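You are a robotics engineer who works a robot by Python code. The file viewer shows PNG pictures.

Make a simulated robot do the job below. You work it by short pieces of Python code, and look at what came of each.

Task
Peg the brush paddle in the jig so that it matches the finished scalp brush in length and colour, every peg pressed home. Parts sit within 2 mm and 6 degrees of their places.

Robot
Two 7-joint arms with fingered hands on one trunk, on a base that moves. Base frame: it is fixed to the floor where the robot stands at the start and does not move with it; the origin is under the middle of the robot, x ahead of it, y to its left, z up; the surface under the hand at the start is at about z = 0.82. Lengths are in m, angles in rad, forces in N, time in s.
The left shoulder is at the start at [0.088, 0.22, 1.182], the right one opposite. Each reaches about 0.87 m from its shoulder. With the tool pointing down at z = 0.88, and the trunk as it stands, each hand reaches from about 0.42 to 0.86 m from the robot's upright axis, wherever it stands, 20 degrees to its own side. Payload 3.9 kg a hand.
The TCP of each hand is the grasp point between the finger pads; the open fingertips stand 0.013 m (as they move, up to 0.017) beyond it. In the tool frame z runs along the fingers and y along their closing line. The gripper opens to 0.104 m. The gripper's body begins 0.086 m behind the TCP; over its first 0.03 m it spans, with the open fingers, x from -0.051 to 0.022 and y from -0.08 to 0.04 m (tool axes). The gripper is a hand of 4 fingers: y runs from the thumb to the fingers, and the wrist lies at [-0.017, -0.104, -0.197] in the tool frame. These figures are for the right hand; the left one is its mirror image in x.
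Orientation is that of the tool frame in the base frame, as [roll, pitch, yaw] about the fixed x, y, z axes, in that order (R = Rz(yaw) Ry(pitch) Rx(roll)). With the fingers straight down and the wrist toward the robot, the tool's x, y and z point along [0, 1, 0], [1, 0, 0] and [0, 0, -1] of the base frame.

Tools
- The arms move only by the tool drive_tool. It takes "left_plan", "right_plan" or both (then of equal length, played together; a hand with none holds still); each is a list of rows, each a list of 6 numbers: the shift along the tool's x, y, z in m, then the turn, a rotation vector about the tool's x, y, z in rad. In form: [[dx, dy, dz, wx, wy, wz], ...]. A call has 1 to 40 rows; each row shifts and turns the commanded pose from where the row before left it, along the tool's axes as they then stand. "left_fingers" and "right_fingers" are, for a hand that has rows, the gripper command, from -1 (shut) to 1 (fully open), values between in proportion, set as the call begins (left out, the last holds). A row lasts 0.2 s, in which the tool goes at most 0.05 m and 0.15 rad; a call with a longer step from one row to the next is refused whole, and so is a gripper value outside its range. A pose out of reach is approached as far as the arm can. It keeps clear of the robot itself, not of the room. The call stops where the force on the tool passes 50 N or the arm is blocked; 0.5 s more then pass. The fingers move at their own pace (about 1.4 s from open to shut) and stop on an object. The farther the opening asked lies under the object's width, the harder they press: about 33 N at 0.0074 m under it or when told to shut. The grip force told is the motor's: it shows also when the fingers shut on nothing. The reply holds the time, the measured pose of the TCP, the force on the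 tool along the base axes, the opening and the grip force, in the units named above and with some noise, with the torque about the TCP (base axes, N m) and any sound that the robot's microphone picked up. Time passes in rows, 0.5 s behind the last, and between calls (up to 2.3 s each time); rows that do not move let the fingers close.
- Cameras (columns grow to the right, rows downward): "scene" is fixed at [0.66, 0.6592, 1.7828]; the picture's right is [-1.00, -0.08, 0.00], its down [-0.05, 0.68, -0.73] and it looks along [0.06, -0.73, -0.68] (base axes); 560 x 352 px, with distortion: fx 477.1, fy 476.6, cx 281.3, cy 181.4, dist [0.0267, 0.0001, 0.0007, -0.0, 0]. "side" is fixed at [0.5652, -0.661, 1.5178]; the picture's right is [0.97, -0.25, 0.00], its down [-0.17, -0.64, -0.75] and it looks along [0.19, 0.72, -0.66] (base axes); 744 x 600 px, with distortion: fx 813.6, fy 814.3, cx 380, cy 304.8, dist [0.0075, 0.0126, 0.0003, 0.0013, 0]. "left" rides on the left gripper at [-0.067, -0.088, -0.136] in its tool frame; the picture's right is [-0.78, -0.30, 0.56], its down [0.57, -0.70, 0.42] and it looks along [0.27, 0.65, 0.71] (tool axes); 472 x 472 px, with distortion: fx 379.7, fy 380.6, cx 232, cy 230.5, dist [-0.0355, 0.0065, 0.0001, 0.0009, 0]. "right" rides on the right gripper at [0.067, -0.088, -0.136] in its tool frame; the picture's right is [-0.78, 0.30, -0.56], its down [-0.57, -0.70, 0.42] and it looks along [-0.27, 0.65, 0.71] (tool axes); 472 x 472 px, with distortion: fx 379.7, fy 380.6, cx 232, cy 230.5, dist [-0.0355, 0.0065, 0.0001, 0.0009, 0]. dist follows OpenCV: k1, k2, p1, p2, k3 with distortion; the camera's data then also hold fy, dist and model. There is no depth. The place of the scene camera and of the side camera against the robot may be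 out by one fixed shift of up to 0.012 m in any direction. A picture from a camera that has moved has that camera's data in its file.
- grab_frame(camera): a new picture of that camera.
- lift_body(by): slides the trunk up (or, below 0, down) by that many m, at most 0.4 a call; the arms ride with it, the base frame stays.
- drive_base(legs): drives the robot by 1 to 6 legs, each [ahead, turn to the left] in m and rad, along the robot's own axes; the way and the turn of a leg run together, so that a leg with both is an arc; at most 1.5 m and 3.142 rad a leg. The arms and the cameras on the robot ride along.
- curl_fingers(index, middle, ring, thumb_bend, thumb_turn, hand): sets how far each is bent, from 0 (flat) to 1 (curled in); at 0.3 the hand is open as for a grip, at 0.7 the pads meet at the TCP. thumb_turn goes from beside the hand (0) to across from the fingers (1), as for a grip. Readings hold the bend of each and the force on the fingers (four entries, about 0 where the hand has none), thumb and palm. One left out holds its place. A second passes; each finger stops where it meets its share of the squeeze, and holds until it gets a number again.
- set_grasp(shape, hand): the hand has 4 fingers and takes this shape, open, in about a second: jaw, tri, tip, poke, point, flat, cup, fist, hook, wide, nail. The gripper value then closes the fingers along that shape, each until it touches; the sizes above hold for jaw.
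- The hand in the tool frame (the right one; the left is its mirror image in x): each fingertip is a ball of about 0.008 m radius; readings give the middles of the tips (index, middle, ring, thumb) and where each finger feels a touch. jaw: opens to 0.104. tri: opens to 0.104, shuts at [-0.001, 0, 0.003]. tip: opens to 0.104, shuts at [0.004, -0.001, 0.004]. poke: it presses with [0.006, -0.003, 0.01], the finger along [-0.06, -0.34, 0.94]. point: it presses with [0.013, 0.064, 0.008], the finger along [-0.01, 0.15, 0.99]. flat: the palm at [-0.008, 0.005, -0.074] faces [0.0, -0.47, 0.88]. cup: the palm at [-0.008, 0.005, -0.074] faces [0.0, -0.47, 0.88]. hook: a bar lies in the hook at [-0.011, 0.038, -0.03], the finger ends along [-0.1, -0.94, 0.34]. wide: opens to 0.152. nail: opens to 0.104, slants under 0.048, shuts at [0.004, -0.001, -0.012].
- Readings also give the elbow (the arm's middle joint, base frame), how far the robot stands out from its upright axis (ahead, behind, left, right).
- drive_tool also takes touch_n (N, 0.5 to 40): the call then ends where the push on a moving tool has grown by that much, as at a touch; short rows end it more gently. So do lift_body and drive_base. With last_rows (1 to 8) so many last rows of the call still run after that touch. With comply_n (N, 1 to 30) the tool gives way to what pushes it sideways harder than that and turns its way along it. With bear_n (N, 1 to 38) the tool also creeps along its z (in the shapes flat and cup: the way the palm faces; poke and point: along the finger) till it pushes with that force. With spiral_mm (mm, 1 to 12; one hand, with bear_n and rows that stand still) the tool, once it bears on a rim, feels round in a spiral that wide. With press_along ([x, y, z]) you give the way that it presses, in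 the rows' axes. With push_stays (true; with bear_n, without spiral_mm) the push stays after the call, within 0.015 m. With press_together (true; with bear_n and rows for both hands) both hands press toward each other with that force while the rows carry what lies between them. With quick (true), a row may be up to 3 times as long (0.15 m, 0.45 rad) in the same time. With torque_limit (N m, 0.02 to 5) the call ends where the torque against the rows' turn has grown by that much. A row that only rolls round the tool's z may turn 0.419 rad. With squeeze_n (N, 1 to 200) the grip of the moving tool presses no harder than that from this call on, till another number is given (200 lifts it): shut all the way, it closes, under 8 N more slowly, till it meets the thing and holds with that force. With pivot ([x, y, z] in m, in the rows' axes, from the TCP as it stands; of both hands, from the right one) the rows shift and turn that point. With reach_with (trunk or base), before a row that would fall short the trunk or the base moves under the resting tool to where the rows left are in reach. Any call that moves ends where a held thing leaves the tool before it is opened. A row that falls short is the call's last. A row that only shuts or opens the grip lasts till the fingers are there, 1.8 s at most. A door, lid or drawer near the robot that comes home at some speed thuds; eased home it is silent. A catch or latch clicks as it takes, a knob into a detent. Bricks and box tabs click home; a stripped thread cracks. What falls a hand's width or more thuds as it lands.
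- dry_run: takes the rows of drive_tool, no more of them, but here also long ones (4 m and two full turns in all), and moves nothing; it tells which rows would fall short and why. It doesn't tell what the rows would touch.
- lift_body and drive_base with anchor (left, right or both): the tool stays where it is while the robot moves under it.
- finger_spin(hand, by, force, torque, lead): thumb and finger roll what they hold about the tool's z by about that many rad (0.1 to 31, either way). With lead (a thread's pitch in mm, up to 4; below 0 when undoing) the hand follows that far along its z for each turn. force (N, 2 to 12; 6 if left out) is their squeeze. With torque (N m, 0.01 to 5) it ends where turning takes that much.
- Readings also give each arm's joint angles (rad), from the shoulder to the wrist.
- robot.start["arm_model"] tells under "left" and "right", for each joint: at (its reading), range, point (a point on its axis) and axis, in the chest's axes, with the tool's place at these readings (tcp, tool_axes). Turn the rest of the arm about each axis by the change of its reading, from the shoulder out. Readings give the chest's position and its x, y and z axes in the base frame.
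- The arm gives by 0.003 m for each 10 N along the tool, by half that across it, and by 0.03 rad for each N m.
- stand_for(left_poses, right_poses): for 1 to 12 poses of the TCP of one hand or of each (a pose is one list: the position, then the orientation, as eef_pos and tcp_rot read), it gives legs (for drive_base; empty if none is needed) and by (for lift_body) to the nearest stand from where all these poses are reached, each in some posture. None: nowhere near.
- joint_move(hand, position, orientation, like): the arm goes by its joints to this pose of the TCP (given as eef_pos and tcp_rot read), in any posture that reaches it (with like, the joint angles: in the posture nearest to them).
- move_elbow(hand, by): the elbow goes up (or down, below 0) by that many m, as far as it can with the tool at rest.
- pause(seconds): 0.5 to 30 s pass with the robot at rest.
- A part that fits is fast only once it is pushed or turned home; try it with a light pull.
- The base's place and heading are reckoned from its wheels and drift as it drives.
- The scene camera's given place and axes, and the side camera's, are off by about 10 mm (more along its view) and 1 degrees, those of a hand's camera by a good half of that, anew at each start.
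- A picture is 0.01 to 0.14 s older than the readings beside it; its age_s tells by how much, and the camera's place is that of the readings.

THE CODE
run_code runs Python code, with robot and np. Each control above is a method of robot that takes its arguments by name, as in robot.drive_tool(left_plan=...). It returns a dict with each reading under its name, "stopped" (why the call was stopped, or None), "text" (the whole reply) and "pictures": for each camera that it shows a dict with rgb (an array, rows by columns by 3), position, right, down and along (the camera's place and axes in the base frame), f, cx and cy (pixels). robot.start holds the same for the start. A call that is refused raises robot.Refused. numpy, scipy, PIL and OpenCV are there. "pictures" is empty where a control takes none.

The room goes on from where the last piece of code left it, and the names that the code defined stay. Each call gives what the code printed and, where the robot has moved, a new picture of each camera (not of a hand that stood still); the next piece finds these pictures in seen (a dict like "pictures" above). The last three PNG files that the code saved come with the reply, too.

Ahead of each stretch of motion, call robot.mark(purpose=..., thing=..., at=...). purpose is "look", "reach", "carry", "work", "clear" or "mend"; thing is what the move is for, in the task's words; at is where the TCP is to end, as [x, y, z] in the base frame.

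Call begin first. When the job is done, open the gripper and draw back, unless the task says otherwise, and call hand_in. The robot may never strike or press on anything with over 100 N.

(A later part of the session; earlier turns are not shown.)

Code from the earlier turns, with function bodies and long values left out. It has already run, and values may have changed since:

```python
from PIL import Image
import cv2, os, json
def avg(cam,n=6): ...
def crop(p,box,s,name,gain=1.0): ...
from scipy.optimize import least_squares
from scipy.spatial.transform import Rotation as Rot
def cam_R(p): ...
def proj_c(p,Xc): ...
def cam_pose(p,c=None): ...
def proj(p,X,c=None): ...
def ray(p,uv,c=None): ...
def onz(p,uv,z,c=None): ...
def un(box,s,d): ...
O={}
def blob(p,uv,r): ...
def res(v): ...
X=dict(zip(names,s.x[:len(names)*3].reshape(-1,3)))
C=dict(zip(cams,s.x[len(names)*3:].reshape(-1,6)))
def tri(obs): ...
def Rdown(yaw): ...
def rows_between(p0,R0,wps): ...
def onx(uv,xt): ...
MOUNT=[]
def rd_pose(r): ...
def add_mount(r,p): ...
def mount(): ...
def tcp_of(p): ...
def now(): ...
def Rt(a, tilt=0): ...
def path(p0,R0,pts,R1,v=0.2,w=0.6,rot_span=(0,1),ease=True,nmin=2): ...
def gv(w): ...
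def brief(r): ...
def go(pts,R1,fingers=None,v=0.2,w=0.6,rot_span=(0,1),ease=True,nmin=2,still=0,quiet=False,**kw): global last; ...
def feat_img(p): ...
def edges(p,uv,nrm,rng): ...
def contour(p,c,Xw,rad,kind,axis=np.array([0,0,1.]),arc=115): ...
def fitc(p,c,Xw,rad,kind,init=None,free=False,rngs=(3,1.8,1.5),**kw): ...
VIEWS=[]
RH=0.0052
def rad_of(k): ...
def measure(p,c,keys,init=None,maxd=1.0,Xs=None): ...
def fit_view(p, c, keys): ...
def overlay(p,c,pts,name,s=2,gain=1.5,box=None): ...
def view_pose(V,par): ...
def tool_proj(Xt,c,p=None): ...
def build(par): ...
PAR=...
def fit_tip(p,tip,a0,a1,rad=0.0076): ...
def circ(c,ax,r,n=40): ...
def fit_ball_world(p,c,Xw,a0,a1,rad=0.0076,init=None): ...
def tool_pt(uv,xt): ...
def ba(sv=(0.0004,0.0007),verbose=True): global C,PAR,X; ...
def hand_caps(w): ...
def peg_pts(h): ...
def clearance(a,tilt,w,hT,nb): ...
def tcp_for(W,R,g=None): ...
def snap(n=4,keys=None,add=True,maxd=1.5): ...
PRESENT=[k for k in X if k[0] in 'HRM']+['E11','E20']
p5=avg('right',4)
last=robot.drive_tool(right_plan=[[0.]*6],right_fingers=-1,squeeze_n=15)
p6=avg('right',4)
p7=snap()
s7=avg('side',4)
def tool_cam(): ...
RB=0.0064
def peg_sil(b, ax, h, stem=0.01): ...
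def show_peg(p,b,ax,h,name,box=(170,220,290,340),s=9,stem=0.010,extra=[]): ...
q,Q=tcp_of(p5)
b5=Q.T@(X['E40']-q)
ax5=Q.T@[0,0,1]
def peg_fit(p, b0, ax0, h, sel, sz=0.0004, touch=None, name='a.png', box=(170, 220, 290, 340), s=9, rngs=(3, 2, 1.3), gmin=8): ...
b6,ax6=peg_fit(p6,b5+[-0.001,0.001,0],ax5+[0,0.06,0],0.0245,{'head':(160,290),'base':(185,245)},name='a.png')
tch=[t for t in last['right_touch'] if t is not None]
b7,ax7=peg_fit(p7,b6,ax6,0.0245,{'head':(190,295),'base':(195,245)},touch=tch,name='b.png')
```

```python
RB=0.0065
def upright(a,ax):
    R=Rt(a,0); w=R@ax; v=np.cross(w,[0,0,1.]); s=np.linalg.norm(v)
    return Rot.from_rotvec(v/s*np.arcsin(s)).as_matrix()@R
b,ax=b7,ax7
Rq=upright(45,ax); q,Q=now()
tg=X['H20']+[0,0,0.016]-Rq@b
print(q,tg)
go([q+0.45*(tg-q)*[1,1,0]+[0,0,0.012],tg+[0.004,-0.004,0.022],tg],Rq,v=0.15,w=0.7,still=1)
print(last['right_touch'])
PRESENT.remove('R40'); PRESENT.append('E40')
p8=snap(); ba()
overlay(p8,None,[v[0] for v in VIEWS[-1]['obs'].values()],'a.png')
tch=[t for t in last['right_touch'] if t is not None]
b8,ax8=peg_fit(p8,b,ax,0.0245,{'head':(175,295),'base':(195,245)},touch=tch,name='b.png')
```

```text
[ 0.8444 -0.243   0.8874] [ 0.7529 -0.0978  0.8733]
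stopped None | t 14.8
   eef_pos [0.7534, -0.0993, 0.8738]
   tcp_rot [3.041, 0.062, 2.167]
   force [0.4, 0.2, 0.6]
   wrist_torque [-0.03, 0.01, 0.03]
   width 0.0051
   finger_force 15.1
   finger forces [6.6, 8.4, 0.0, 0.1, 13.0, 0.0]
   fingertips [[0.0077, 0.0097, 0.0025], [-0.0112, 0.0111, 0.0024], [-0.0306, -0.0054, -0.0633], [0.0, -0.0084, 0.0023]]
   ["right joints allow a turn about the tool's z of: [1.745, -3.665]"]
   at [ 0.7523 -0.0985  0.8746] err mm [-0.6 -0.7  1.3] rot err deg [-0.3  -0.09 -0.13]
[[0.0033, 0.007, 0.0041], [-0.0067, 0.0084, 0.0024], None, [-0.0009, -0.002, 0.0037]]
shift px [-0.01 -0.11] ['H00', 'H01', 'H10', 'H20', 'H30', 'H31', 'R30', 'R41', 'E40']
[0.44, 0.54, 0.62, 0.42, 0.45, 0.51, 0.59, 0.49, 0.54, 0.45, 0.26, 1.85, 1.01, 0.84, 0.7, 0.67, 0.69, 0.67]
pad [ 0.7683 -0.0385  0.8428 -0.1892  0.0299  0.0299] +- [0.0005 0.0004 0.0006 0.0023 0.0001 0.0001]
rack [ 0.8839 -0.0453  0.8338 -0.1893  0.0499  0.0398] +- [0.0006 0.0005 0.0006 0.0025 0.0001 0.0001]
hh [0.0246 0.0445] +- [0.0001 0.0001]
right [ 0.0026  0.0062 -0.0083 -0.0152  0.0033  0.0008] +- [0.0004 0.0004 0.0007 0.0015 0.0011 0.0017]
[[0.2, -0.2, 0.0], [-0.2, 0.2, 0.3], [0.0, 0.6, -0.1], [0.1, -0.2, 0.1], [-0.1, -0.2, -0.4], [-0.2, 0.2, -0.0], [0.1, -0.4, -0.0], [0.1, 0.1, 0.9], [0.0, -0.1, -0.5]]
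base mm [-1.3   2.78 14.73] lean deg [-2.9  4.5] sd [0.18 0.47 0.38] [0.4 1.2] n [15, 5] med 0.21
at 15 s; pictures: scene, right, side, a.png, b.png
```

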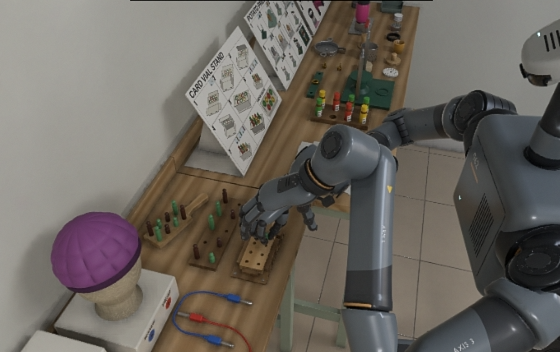

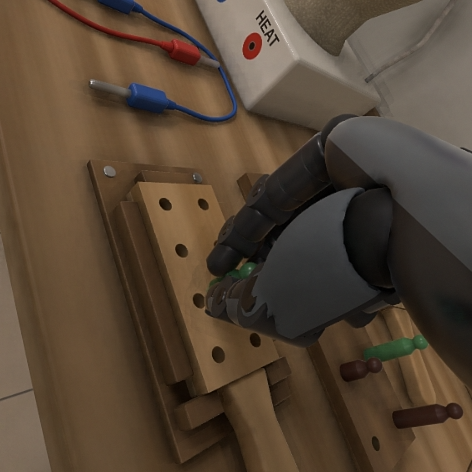

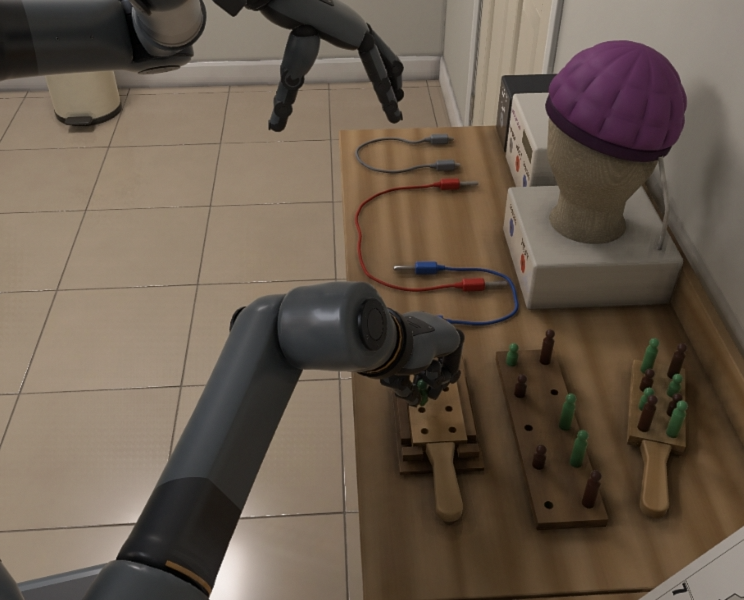

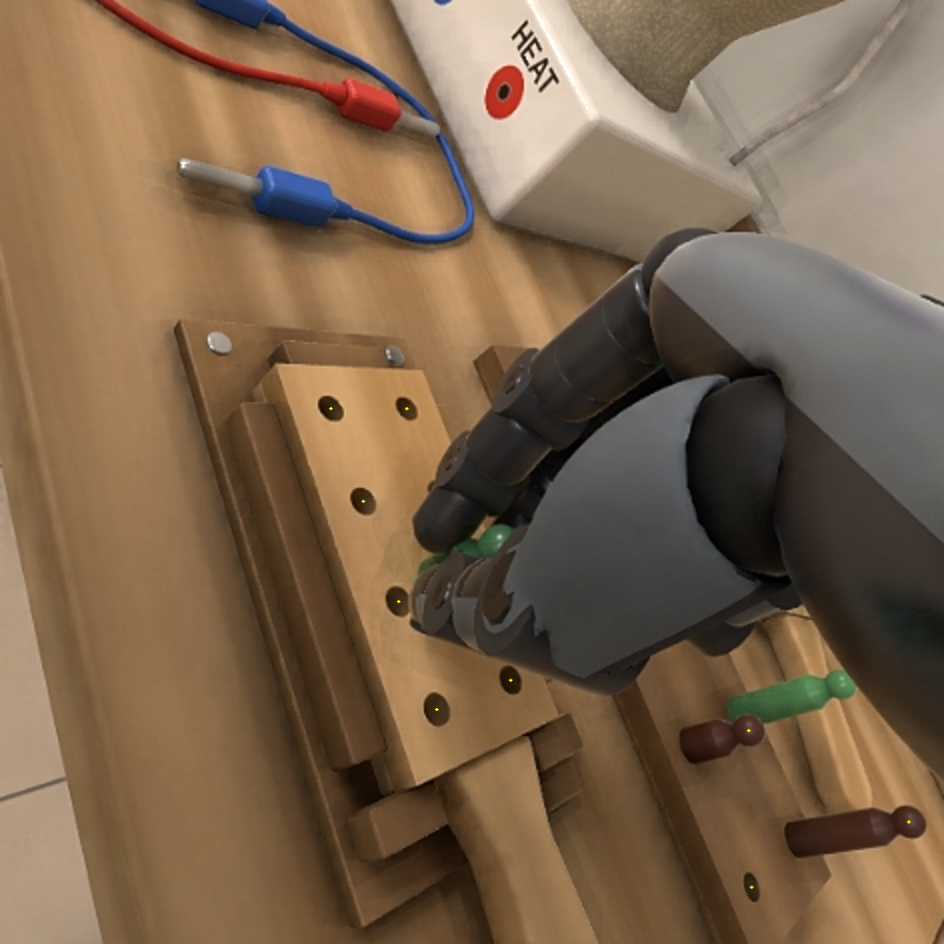

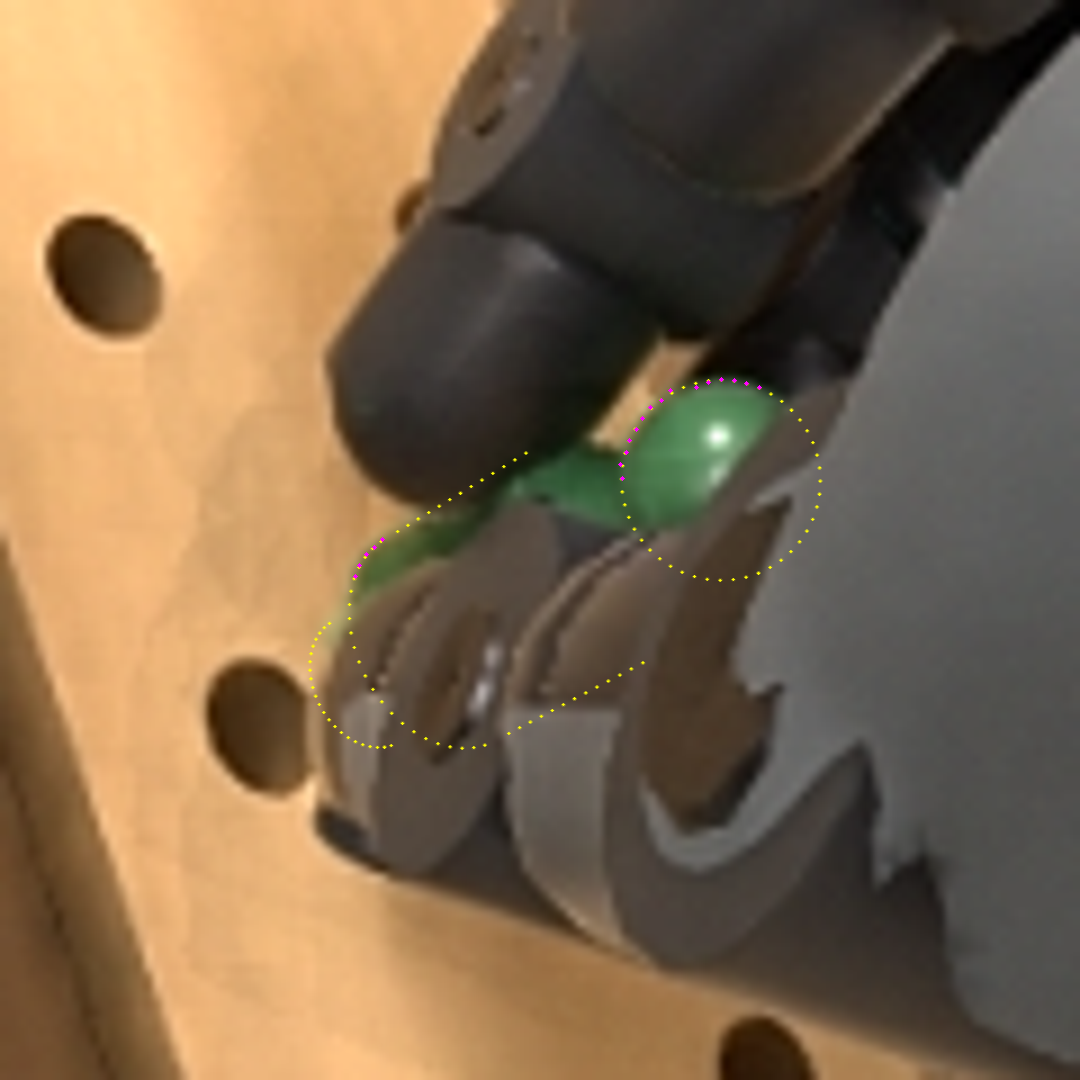

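```python
def tcp_vis(V=None):
    V=V or VIEWS[-1]; R,t=view_pose(V,PAR); Rc,tc=tool_cam(); Q=R@Rc.T; return t-Q@tc,Q
def side_check(b,ax,h,hole,name='a.png',V=None,stem=0.0075,half=28,s=16,gain=2.0):
    ps=avg('side',6); q,Q=tcp_vis(V); B=q+Q@b; A_=Q@ax
    pts=[proj(ps,circ(B,A_,RB,24),C['side']),proj(ps,circ(B-A_*stem,A_,0.004,16),C['side']),contour(ps,C['side'],B+A_*h,RH,'ball',arc=180)[0][::2],proj(ps,circ(X[hole],[0,0,1],0.0042,16),C['side'])]
    c=proj(ps,B+A_*h*0.2,C['side'])[0].astype(int); box=(c[0]-half,c[1]-half,c[0]+half,c[1]+half)
    overlay(ps,None,np.concatenate(pts),name,s,gain,box); crop(ps,box,s,'raw_'+name,gain)
    print('base-hole mm',np.round((B-X[hole])*1e3,2),'stem-hole',np.round((B-A_*stem-X[hole])*1e3,2),'lean deg',np.round(np.degrees(A_[:2]),1))
side_check(b8,ax8,0.0245,'H20')
```

```text
base-hole mm [ 0.03 -0.67 17.05] stem-hole [ 0.24 -0.66  9.56] lean deg [-1.6 -0.1]
at 15 s; pictures: a.png, raw_a.png
```

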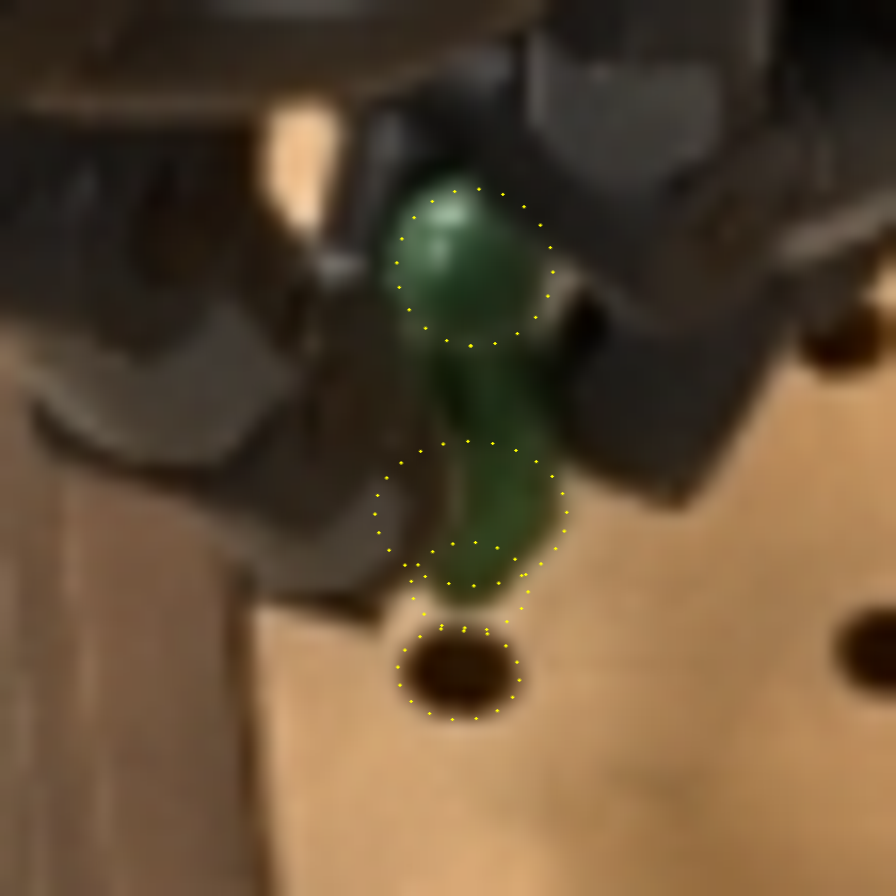

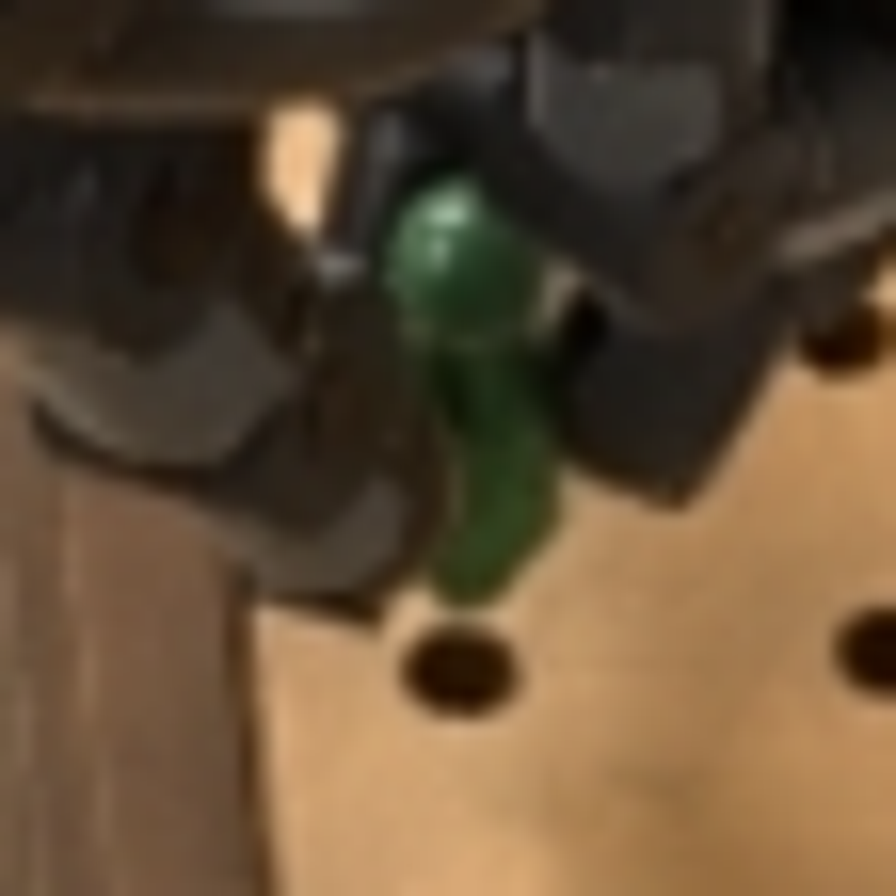

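```python
b=b8+np.array([0.0002,-0.0003,-0.0004]); ax=ax8
Rq=upright(45,ax); qv,Qv=tcp_vis(); q,Q=now(); off=q-qv; print(off)
tg=X['H20']-Rq@b+off*[1,1,0]
robot.mark(purpose="work",thing="short green peg",at=[float(a) for a in tg])
go([tg+[0,0,0.012],tg+[0,0,0.009],tg+[0,0,0.0]],Rq,v=0.03,rot_span=(0,0.3),touch_n=4,still=1)
print(last['text'][-400:]); print(last['right_touch'])
p9=snap(); ba(verbose=False)
tch=[t for t in last['right_touch'] if t is not None]
b9,ax9=peg_fit(p9,b,ax,0.0245,{'head':(175,295),'base':(195,245)},touch=tch,name='b.png')
side_check(b9,ax9,0.0245,'H20')
```

```text
[-0.      0.      0.0005]
stopped stopped in row 5 (right hand): the force on the tool changed by as much as was asked; the commanded pose now lies on the row's line, as far along as the tool got | t 16.4
   eef_pos [0.7533, -0.0971, 0.8632]
   tcp_rot [3.061, 0.051, 2.166]
   force [-0.1, -0.1, 0.9]
   wrist_torque [-0.01, 0.0, -0.02]
   width 0.0049
   finger_force 15.0
   finger forces [7.1, 9.7, 0.1, 0.0, 14.1, 0.0]
   fingertips [[0.0077, 0.0097, 0.0025], [-0.0112, 0.0111, 0.0024], [-0.03, -0.0025, -0.0644], [0.0, -0.0084, 0.0023]]
   ["right joints allow a turn about the tool's z of: [1.745, -3.665]", "stopped in row 5 (right hand): the force on the tool changed by as much as was asked; the commanded pose now lies on the row's line, as far along as the tool got"]
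   at [ 0.7539 -0.097   0.8607] err mm [0.8 0.8 3.9] rot err deg [-0.08 -0.04 -0.18]
eft (down, up): [-0.625, 0.315]
robot x, y, heading: [0.2063, -0.0006, -0.003]
stands out: [0.597, 0.235, 0.44, 0.489]
chest position: [0.2073, -0.0012, 1.1723]
chest axes: [[1.0, 0.0014, 0.0001], [-0.0014, 1.0, 0.0], [-0.0001, 0.0, 1.0]]
stopped in row 5 (right hand): the force on the tool changed by as much as was asked; the commanded pose now lies on the row's line, as far along as the tool got
[[0.0039, 0.0069, 0.0028], [-0.0071, 0.0085, 0.0027], None, [-0.0005, -0.0016, 0.0024]]
shift px [-1.33 -0.83] ['H00', 'H01', 'H10', 'H30', 'M20', 'R30']
base mm [-1.45  2.67 14.54] lean deg [-2.1  4. ] sd [0.2  0.51 0.45] [0.4 1.2] n [14, 5] med 0.29
base-hole mm [ 0.43 -0.38  4.92] stem-hole [ 0.55 -0.42 -2.58] lean deg [-0.9  0.3]
at 16 s; pictures: scene, right, side, b.png, a.png, raw_a.png
```

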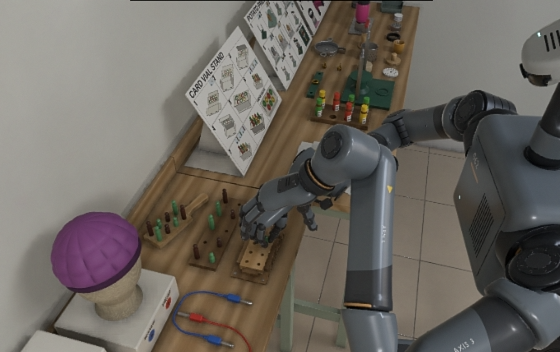

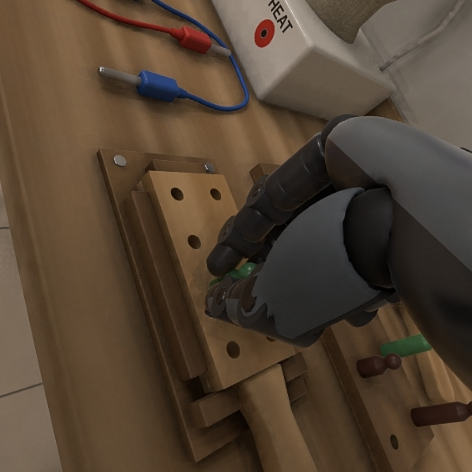

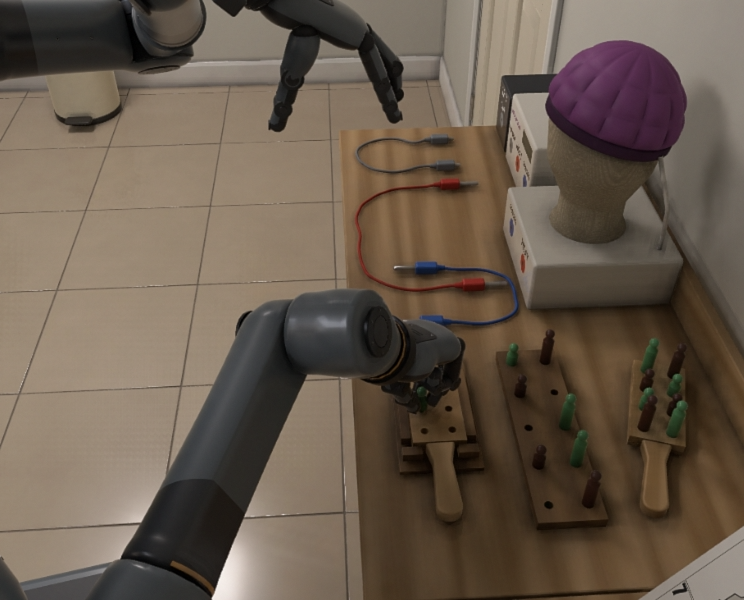

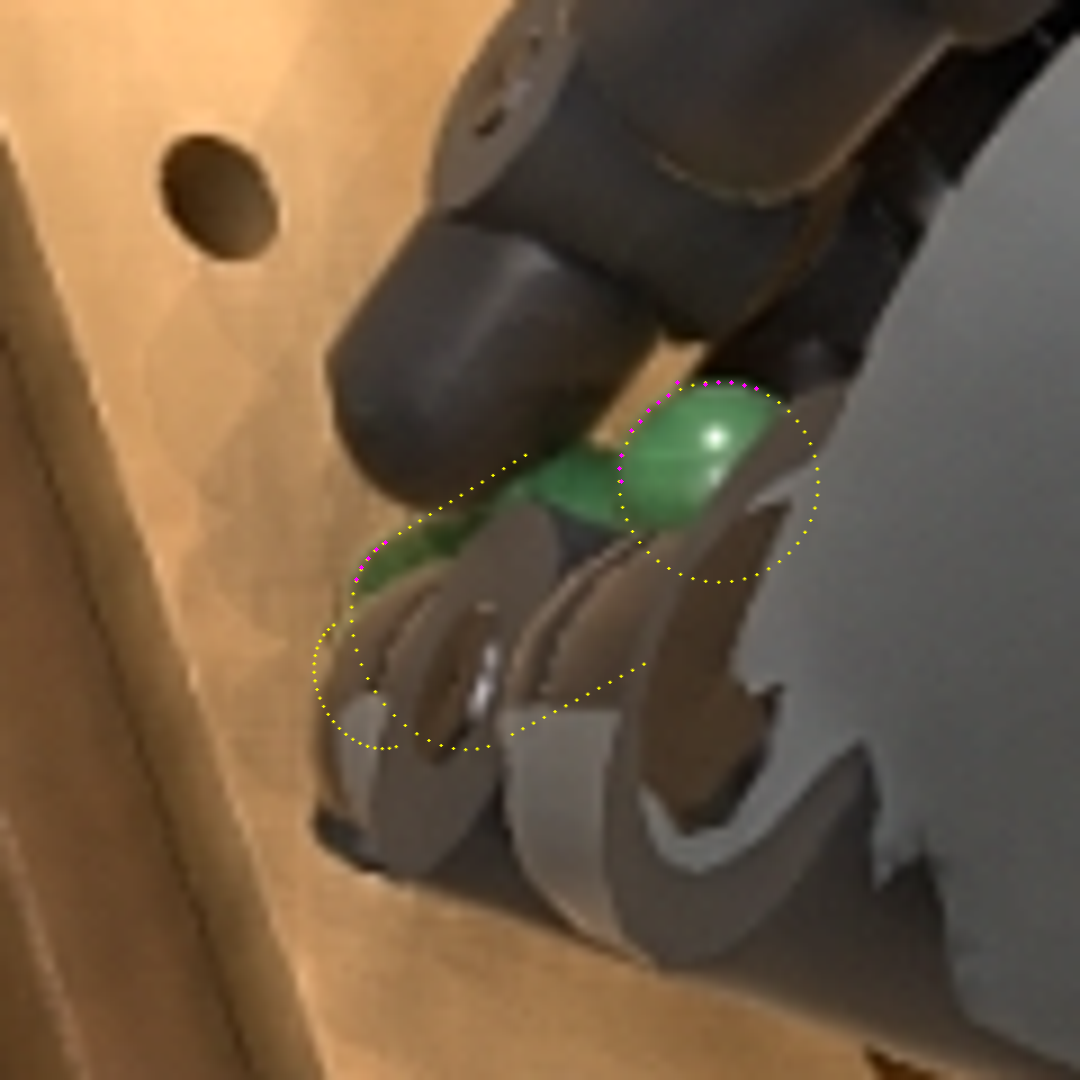

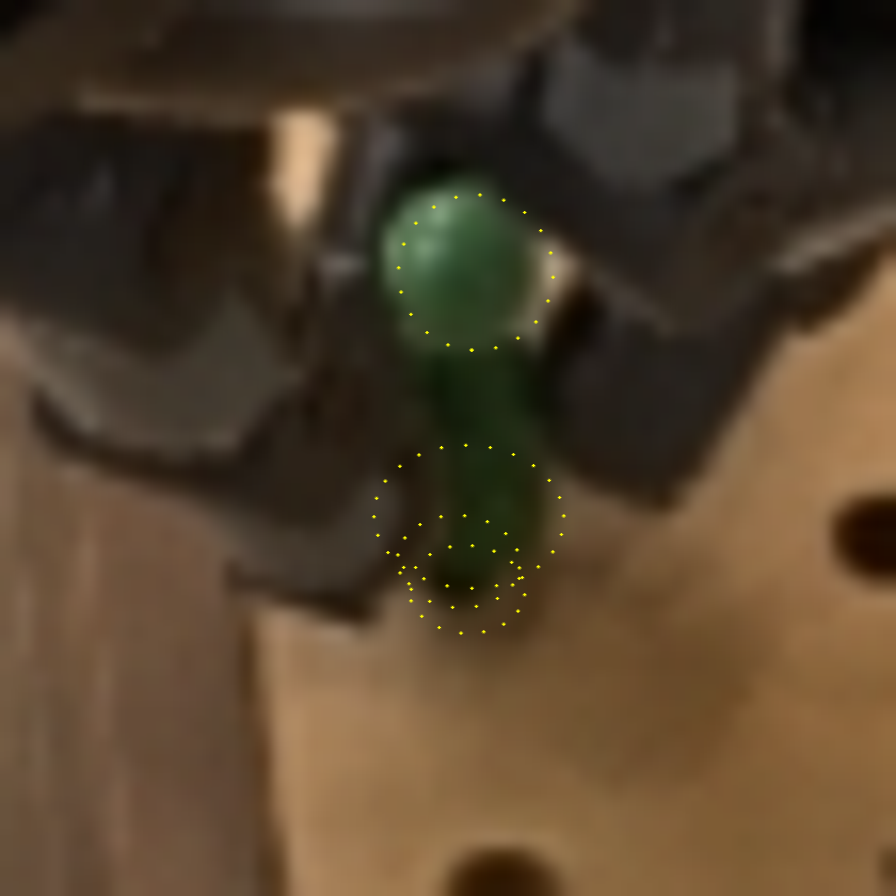

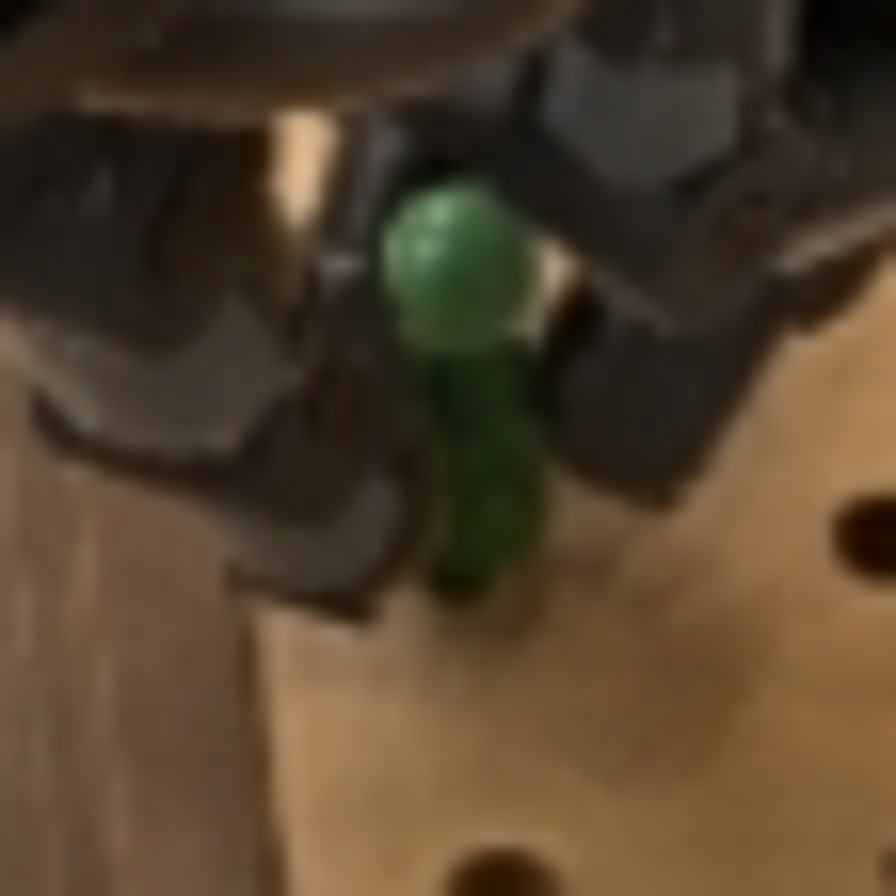

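```python
def press(n,rows=6,**kw):
    global last
    q0,Q=now(); d=Q.T@[0,0,-1.]
    last=robot.drive_tool(right_plan=[[0.]*6]*rows,bear_n=n,press_along=[float(a) for a in d],**kw); brief(last)
    q,Q=now(); print('   moved mm',np.round((q-q0)*1e3,1),q, last['right_touch'])
press(12)
p10=snap(); ba(verbose=False)
tch=[t for t in last['right_touch'] if t is not None]
b10,ax10=peg_fit(p10,b9,ax9,0.0245,{'head':(175,295),'base':(195,245)},touch=tch,name='b.png')
side_check(b10,ax10,0.0245,'H20')
```

```text
stopped None | t 18.1
   eef_pos [0.7528, -0.0971, 0.858]
   tcp_rot [3.056, 0.052, 2.17]
   force [-1.5, -0.1, 8.3]
   wrist_torque [-0.02, -0.03, 0.01]
   width 0.0054
   finger_force 15.3
   finger forces [7.9, 10.7, 0.0, 0.0, 15.7, 0.0]
   fingertips [[0.0077, 0.0097, 0.0025], [-0.0112, 0.0111, 0.0024], [-0.03, -0.0025, -0.0644], [0.0, -0.0084, 0.0023]]
   ["right joints allow a turn about the tool's z of: [1.745, -3.665]", 'heard: snap']
   moved mm [-0.3 -1.4 -2.8] [ 0.7535 -0.0984  0.8579] [[0.0036, 0.0065, 0.0036], [-0.007, 0.007, 0.0034], None, [-0.0014, -0.003, 0.0023]]
shift px [2.03 0.17] ['H00', 'H01', 'H10', 'H30', 'R30', 'E40']
base mm [-1.84  1.76 14.48] lean deg [-2.1  7.6] sd [0.2  0.53 0.37] [0.5 1.5] n [12, 5] med 0.31
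base-hole mm [-0.14 -1.14 -0.11] stem-hole [-0.35 -1.44 -7.6 ] lean deg [1.6 2.3]
at 18 s; pictures: scene, right, side, b.png, a.png, raw_a.png
```

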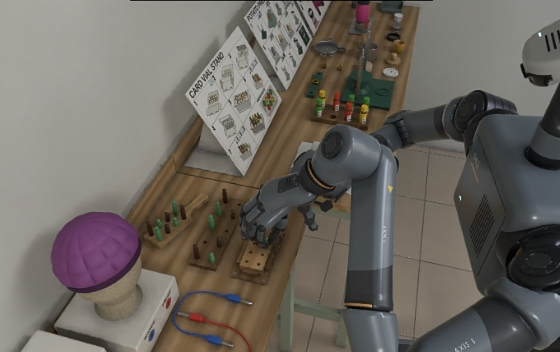

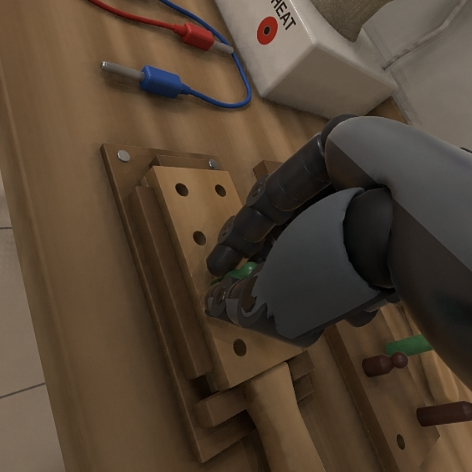

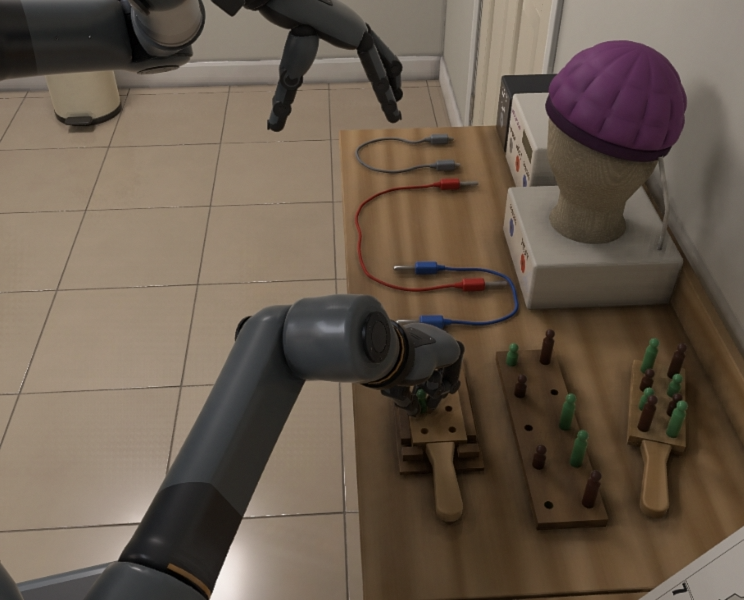

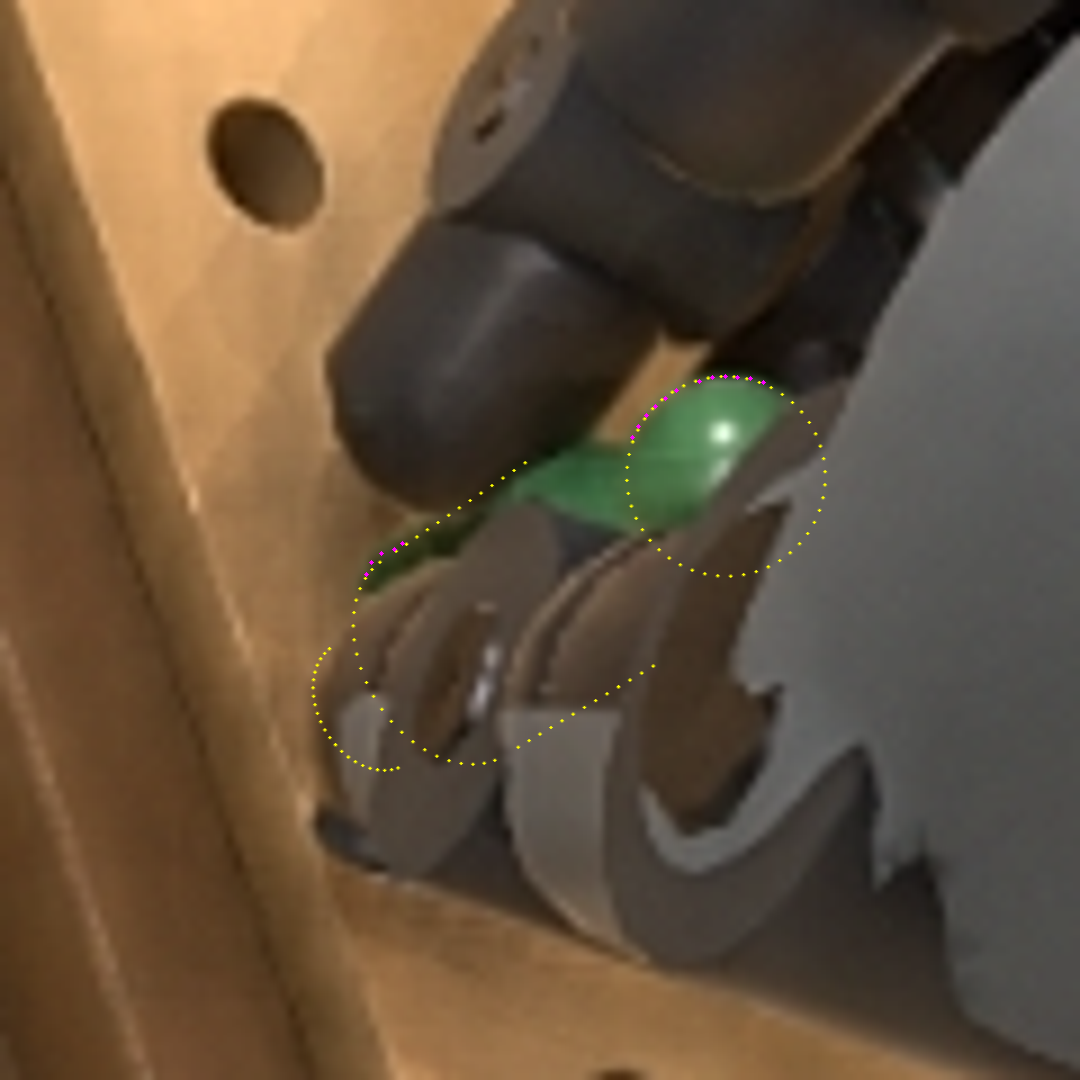

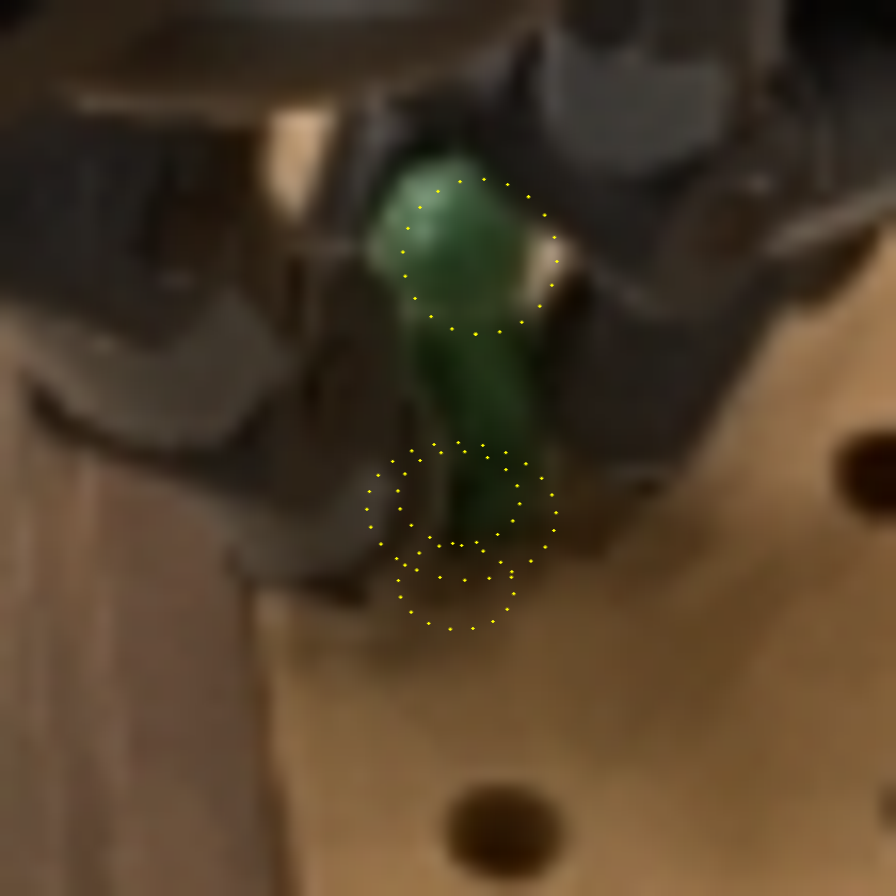

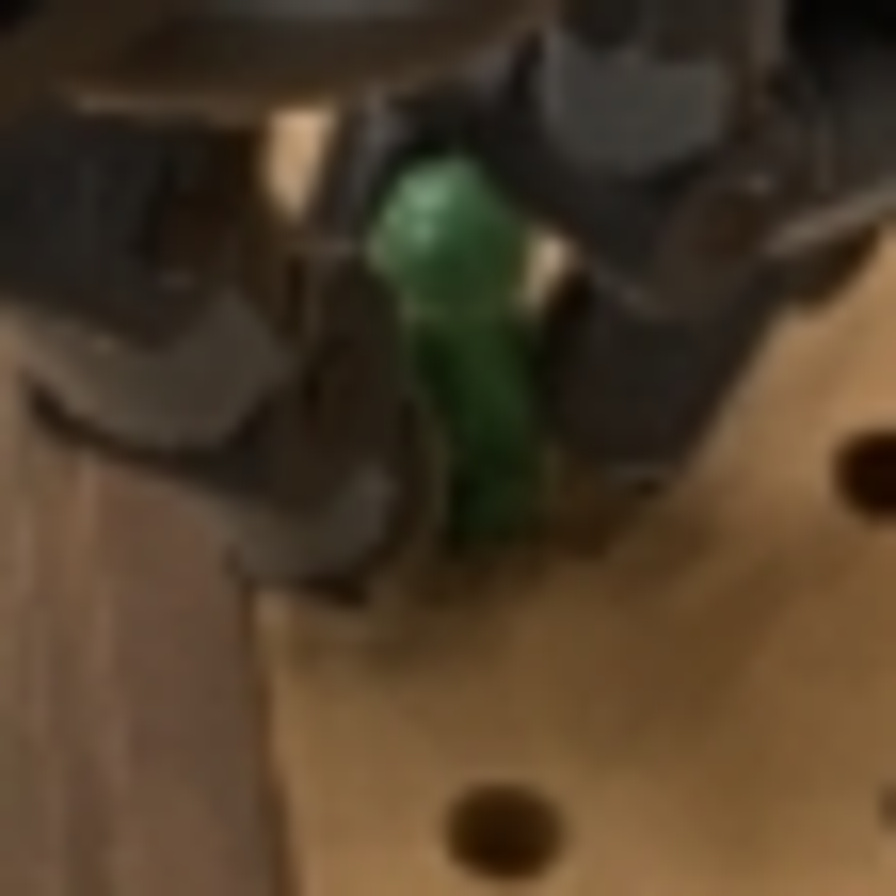

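```python
print(np.round((np.array([m[0] for m in MOUNT])-mount()[0])*1e3,1))
SV=(0.0009,0.001)
ba(SV)
b10,ax10=peg_fit(p10,b9,ax9,0.0245,{'head':(175,295),'base':(195,245)},touch=tch,name=None)
q,Q=tcp_vis(); print(q)
ps=avg('side',8)
Hh=X['H20']+[0,0,0.0246]
f=fitc(ps,C['side'],Hh,RH,'ball',arc=170,free=True); print(f,proj(ps,Hh,C['side']))
R,t=view_pose(VIEWS[-1],PAR); hw=q+Q@(b10+ax10*0.0245); d=(hw-t)/np.linalg.norm(hw-t)
t2,d2=ray(ps,f[0],C['side'])
Am=2*np.eye(3)-np.outer(d,d)-np.outer(d2,d2); x=np.linalg.solve(Am,(np.eye(3)-np.outer(d,d))@t+(np.eye(3)-np.outer(d2,d2))@t2)
print('head - hole mm',(x-X['H20'])*1e3, 'ray miss',np.linalg.norm(np.cross(x-t,d))*1e3)
overlay(ps,None,contour(ps,C['side'],Hh,RH,'ball',arc=180)[0],'a.png',16,2,(394,380,450,436))
print({k:np.round(X[k][2],4) for k in X if k[0]=='M'})
```

```text
[[-0.2  0.8  1.5]
 [-0.2  0.1  0.6]
 [-0.7 -1.4 -1.3]
 [ 0.5  1.1 -0.4]
 [ 0.8  0.7 -0.7]
 [-1.2 -0.5 -0.3]
 [-1.2 -0.5 -0.4]
 [ 1.   0.1 -0.5]
 [ 1.5 -0.6 -0.9]
 [-0.3  0.3  2.5]]
[0.57, 0.57, 0.62, 0.42, 0.42, 0.49, 0.49, 0.52, 0.51, 0.49, 0.3, 1.41, 0.53, 1.82, 1.0, 0.81, 0.66, 0.56, 0.54, 0.58]
pad [ 0.7691 -0.0383  0.8428 -0.1913  0.0299  0.0299] +- [0.0007 0.0006 0.0007 0.0028 0.0001 0.0001]
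rack [ 0.8845 -0.0454  0.8339 -0.1919  0.0498  0.0398] +- [0.0007 0.0006 0.0008 0.0029 0.0001 0.0001]
hh [0.0245 0.0445] +- [0.0001 0.0001]
right [ 0.0025  0.0057 -0.0082 -0.0168  0.0047  0.0028] +- [0.0004 0.0005 0.0008 0.0018 0.0014 0.002 ]
[[0.4, -0.4, -0.2], [-0.4, 0.3, 0.4], [-0.0, 0.8, -0.2], [0.1, -0.3, -0.0], [-0.2, -0.1, -0.7], [-0.3, 0.4, 0.1], [0.3, -0.5, -0.2], [0.2, 0.1, 0.8], [0.5, 0.1, -0.5], [-0.3, -0.8, 1.8], [-0.2, 0.5, -0.8]]
base mm [-2.52  4.32 14.3 ] lean deg [0.5 1. ] sd [0.26 0.65 0.49] [0.5 1.4] n [12, 3] med 0.36
[ 0.7533 -0.0979  0.8571]
(array([421.8279, 394.3437]), np.float64(0.006324367751711675), np.float64(0.16601806538964198), np.float64(0.8048780487804879)) [[421.991  394.3774]]
head - hole mm [-0.2395 -0.1855 24.9651] ray miss 0.036484100406467344
{'M00': np.float64(0.8817), 'M01': np.float64(0.8814), 'M10': np.float64(0.8615), 'M11': np.float64(0.8619), 'M20': np.float64(0.8627), 'M21': np.float64(0.8619), 'M30': np.float64(0.8815), 'M31': np.float64(0.8812)}
at 18 s; pictures: a.png
```

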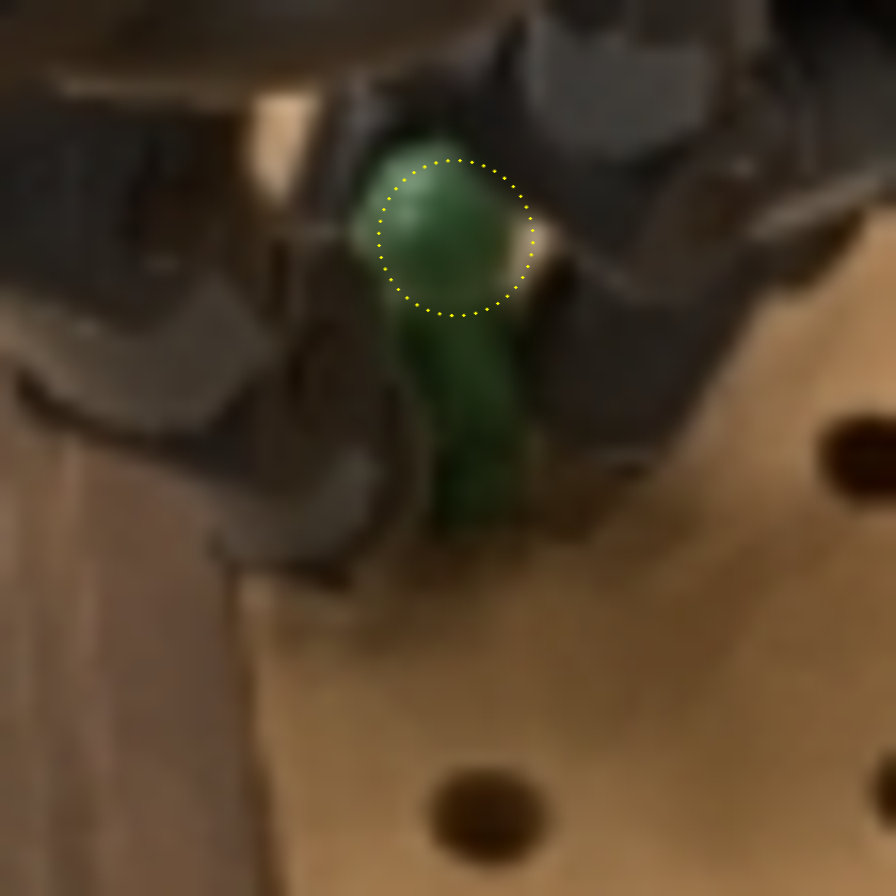

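```python
for V in VIEWS[8:]:
    for k in list(V['obs']):
        if k[0]=='M': del V['obs'][k]
PRESENT=[k for k in PRESENT if k[0]!='M' and k!='H20']
ba(SV)
for k in ['H21','H30','H31','E20','E11']:
    n=blob(ps,O['side'][k],6); print(k,np.round(n-O['side'][k],2))
b10,ax10=peg_fit(p10,b9,ax9,0.0245,{'head':(175,295),'base':(195,245)},touch=tch,name=None)
q,Q=tcp_vis()
R,t=view_pose(VIEWS[-1],PAR); hw=q+Q@(b10+ax10*0.0245); d=(hw-t)/np.linalg.norm(hw-t)
def two(t,d,t2,d2):
    Am=2*np.eye(3)-np.outer(d,d)-np.outer(d2,d2); x=np.linalg.solve(Am,(np.eye(3)-np.outer(d,d))@t+(np.eye(3)-np.outer(d2,d2))@t2)
    return x,np.linalg.norm(np.cross(x-t,d))*2e3
x,m=two(t,d,*ray(ps,(420.55,393.4),C['side'])); print((x-X['H20'])*1e3,m)
```

```text
[0.44, 0.53, 0.63, 0.42, 0.42, 0.46, 0.52, 0.5, 0.51, 0.47, 0.3, 0.65, 0.5, 1.82, 0.99, 0.79, 0.69, 0.6, 0.54, 0.5]
pad [ 0.7691 -0.0383  0.8428 -0.1913  0.0299  0.0299] +- [0.0007 0.0006 0.0007 0.0028 0.0001 0.0001]
rack [ 0.8845 -0.0454  0.8339 -0.1919  0.0498  0.0398] +- [0.0007 0.0006 0.0008 0.0029 0.0001 0.0001]
hh [0.0245 0.0445] +- [0.0001 0.0001]
right [ 0.0024  0.0058 -0.0082 -0.0164  0.0049  0.0028] +- [0.0004 0.0005 0.0008 0.0018 0.0014 0.002 ]
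[[0.3, -0.4, -0.2], [-0.3, 0.3, 0.4], [0.0, 0.8, -0.3], [0.1, -0.3, -0.1], [-0.1, -0.1, -0.7], [-0.2, 0.4, 0.0], [0.4, -0.5, -0.1], [0.2, 0.1, 0.8], [0.5, 0.1, -0.5], [-0.6, -0.9, 1.6], [-0.3, 0.5, -0.7]]
H21 [-0.17  0.16]
H30 [-0.08 -0.07]
H31 [-0.06 -0.19]
E20 [ 0.07 -0.02]
E11 [0.04 0.05]
base mm [-1.61  2.5  14.44] lean deg [-1.9  5.7] sd [0.27 0.84 0.39] [0.8 2.3] n [12, 3] med 0.2
[-1.7949 -0.1099 26.5544] 0.33995437699318515
at 18 s; pictures: none, as the robot has not moved
```

```python
press(20,rows=6,squeeze_n=22)
p11=snap(); ba(SV,verbose=False)
tch=[t for t in last['right_touch'] if t is not None]
b11,ax11=peg_fit(p11,b10,ax10,0.0245,{'head':(175,295),'base':(195,245)},touch=tch,name='b.png',sz=0.001)
print(tcp_vis()[0])
ps=avg('side',8)
overlay(ps,None,contour(ps,C['side'],X['H20']+[0,0,0.0245],RH,'ball',arc=180)[0],'a.png',16,2,(394,380,450,436))
```

```text
stopped None | t 19.6
   eef_pos [0.7517, -0.097, 0.8562]
   tcp_rot [3.048, 0.056, 2.17]
   force [-1.2, -1.5, 20.7]
   wrist_torque [-0.04, 0.06, -0.02]
   width 0.0048
   finger_force 22.1
   finger forces [11.9, 14.9, 0.0, 0.0, 30.4, 0.0]
   fingertips [[0.0077, 0.0097, 0.0025], [-0.0112, 0.0111, 0.0024], [-0.03, -0.0025, -0.0644], [0.0001, -0.0076, 0.0023]]
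   ["right joints allow a turn about the tool's z of: [1.745, -3.665]"]
   moved mm [-0.7  1.1 -2.1] [ 0.7528 -0.0973  0.8557] [[0.0039, 0.007, 0.0032], [-0.0062, 0.0078, 0.0033], None, [-0.0004, -0.005, 0.0058]]
shift px [-0.7  -1.15] ['H00', 'H01', 'H10', 'H30', 'R30', 'E40']
base mm [-2.07  0.66 13.54] lean deg [-1.  12.1] sd [0.4  1.46 0.98] [1.9 5.7] n [14, 2] med 0.34
[ 0.7529 -0.0979  0.8556]
at 20 s; pictures: scene, side, b.png, a.png
```

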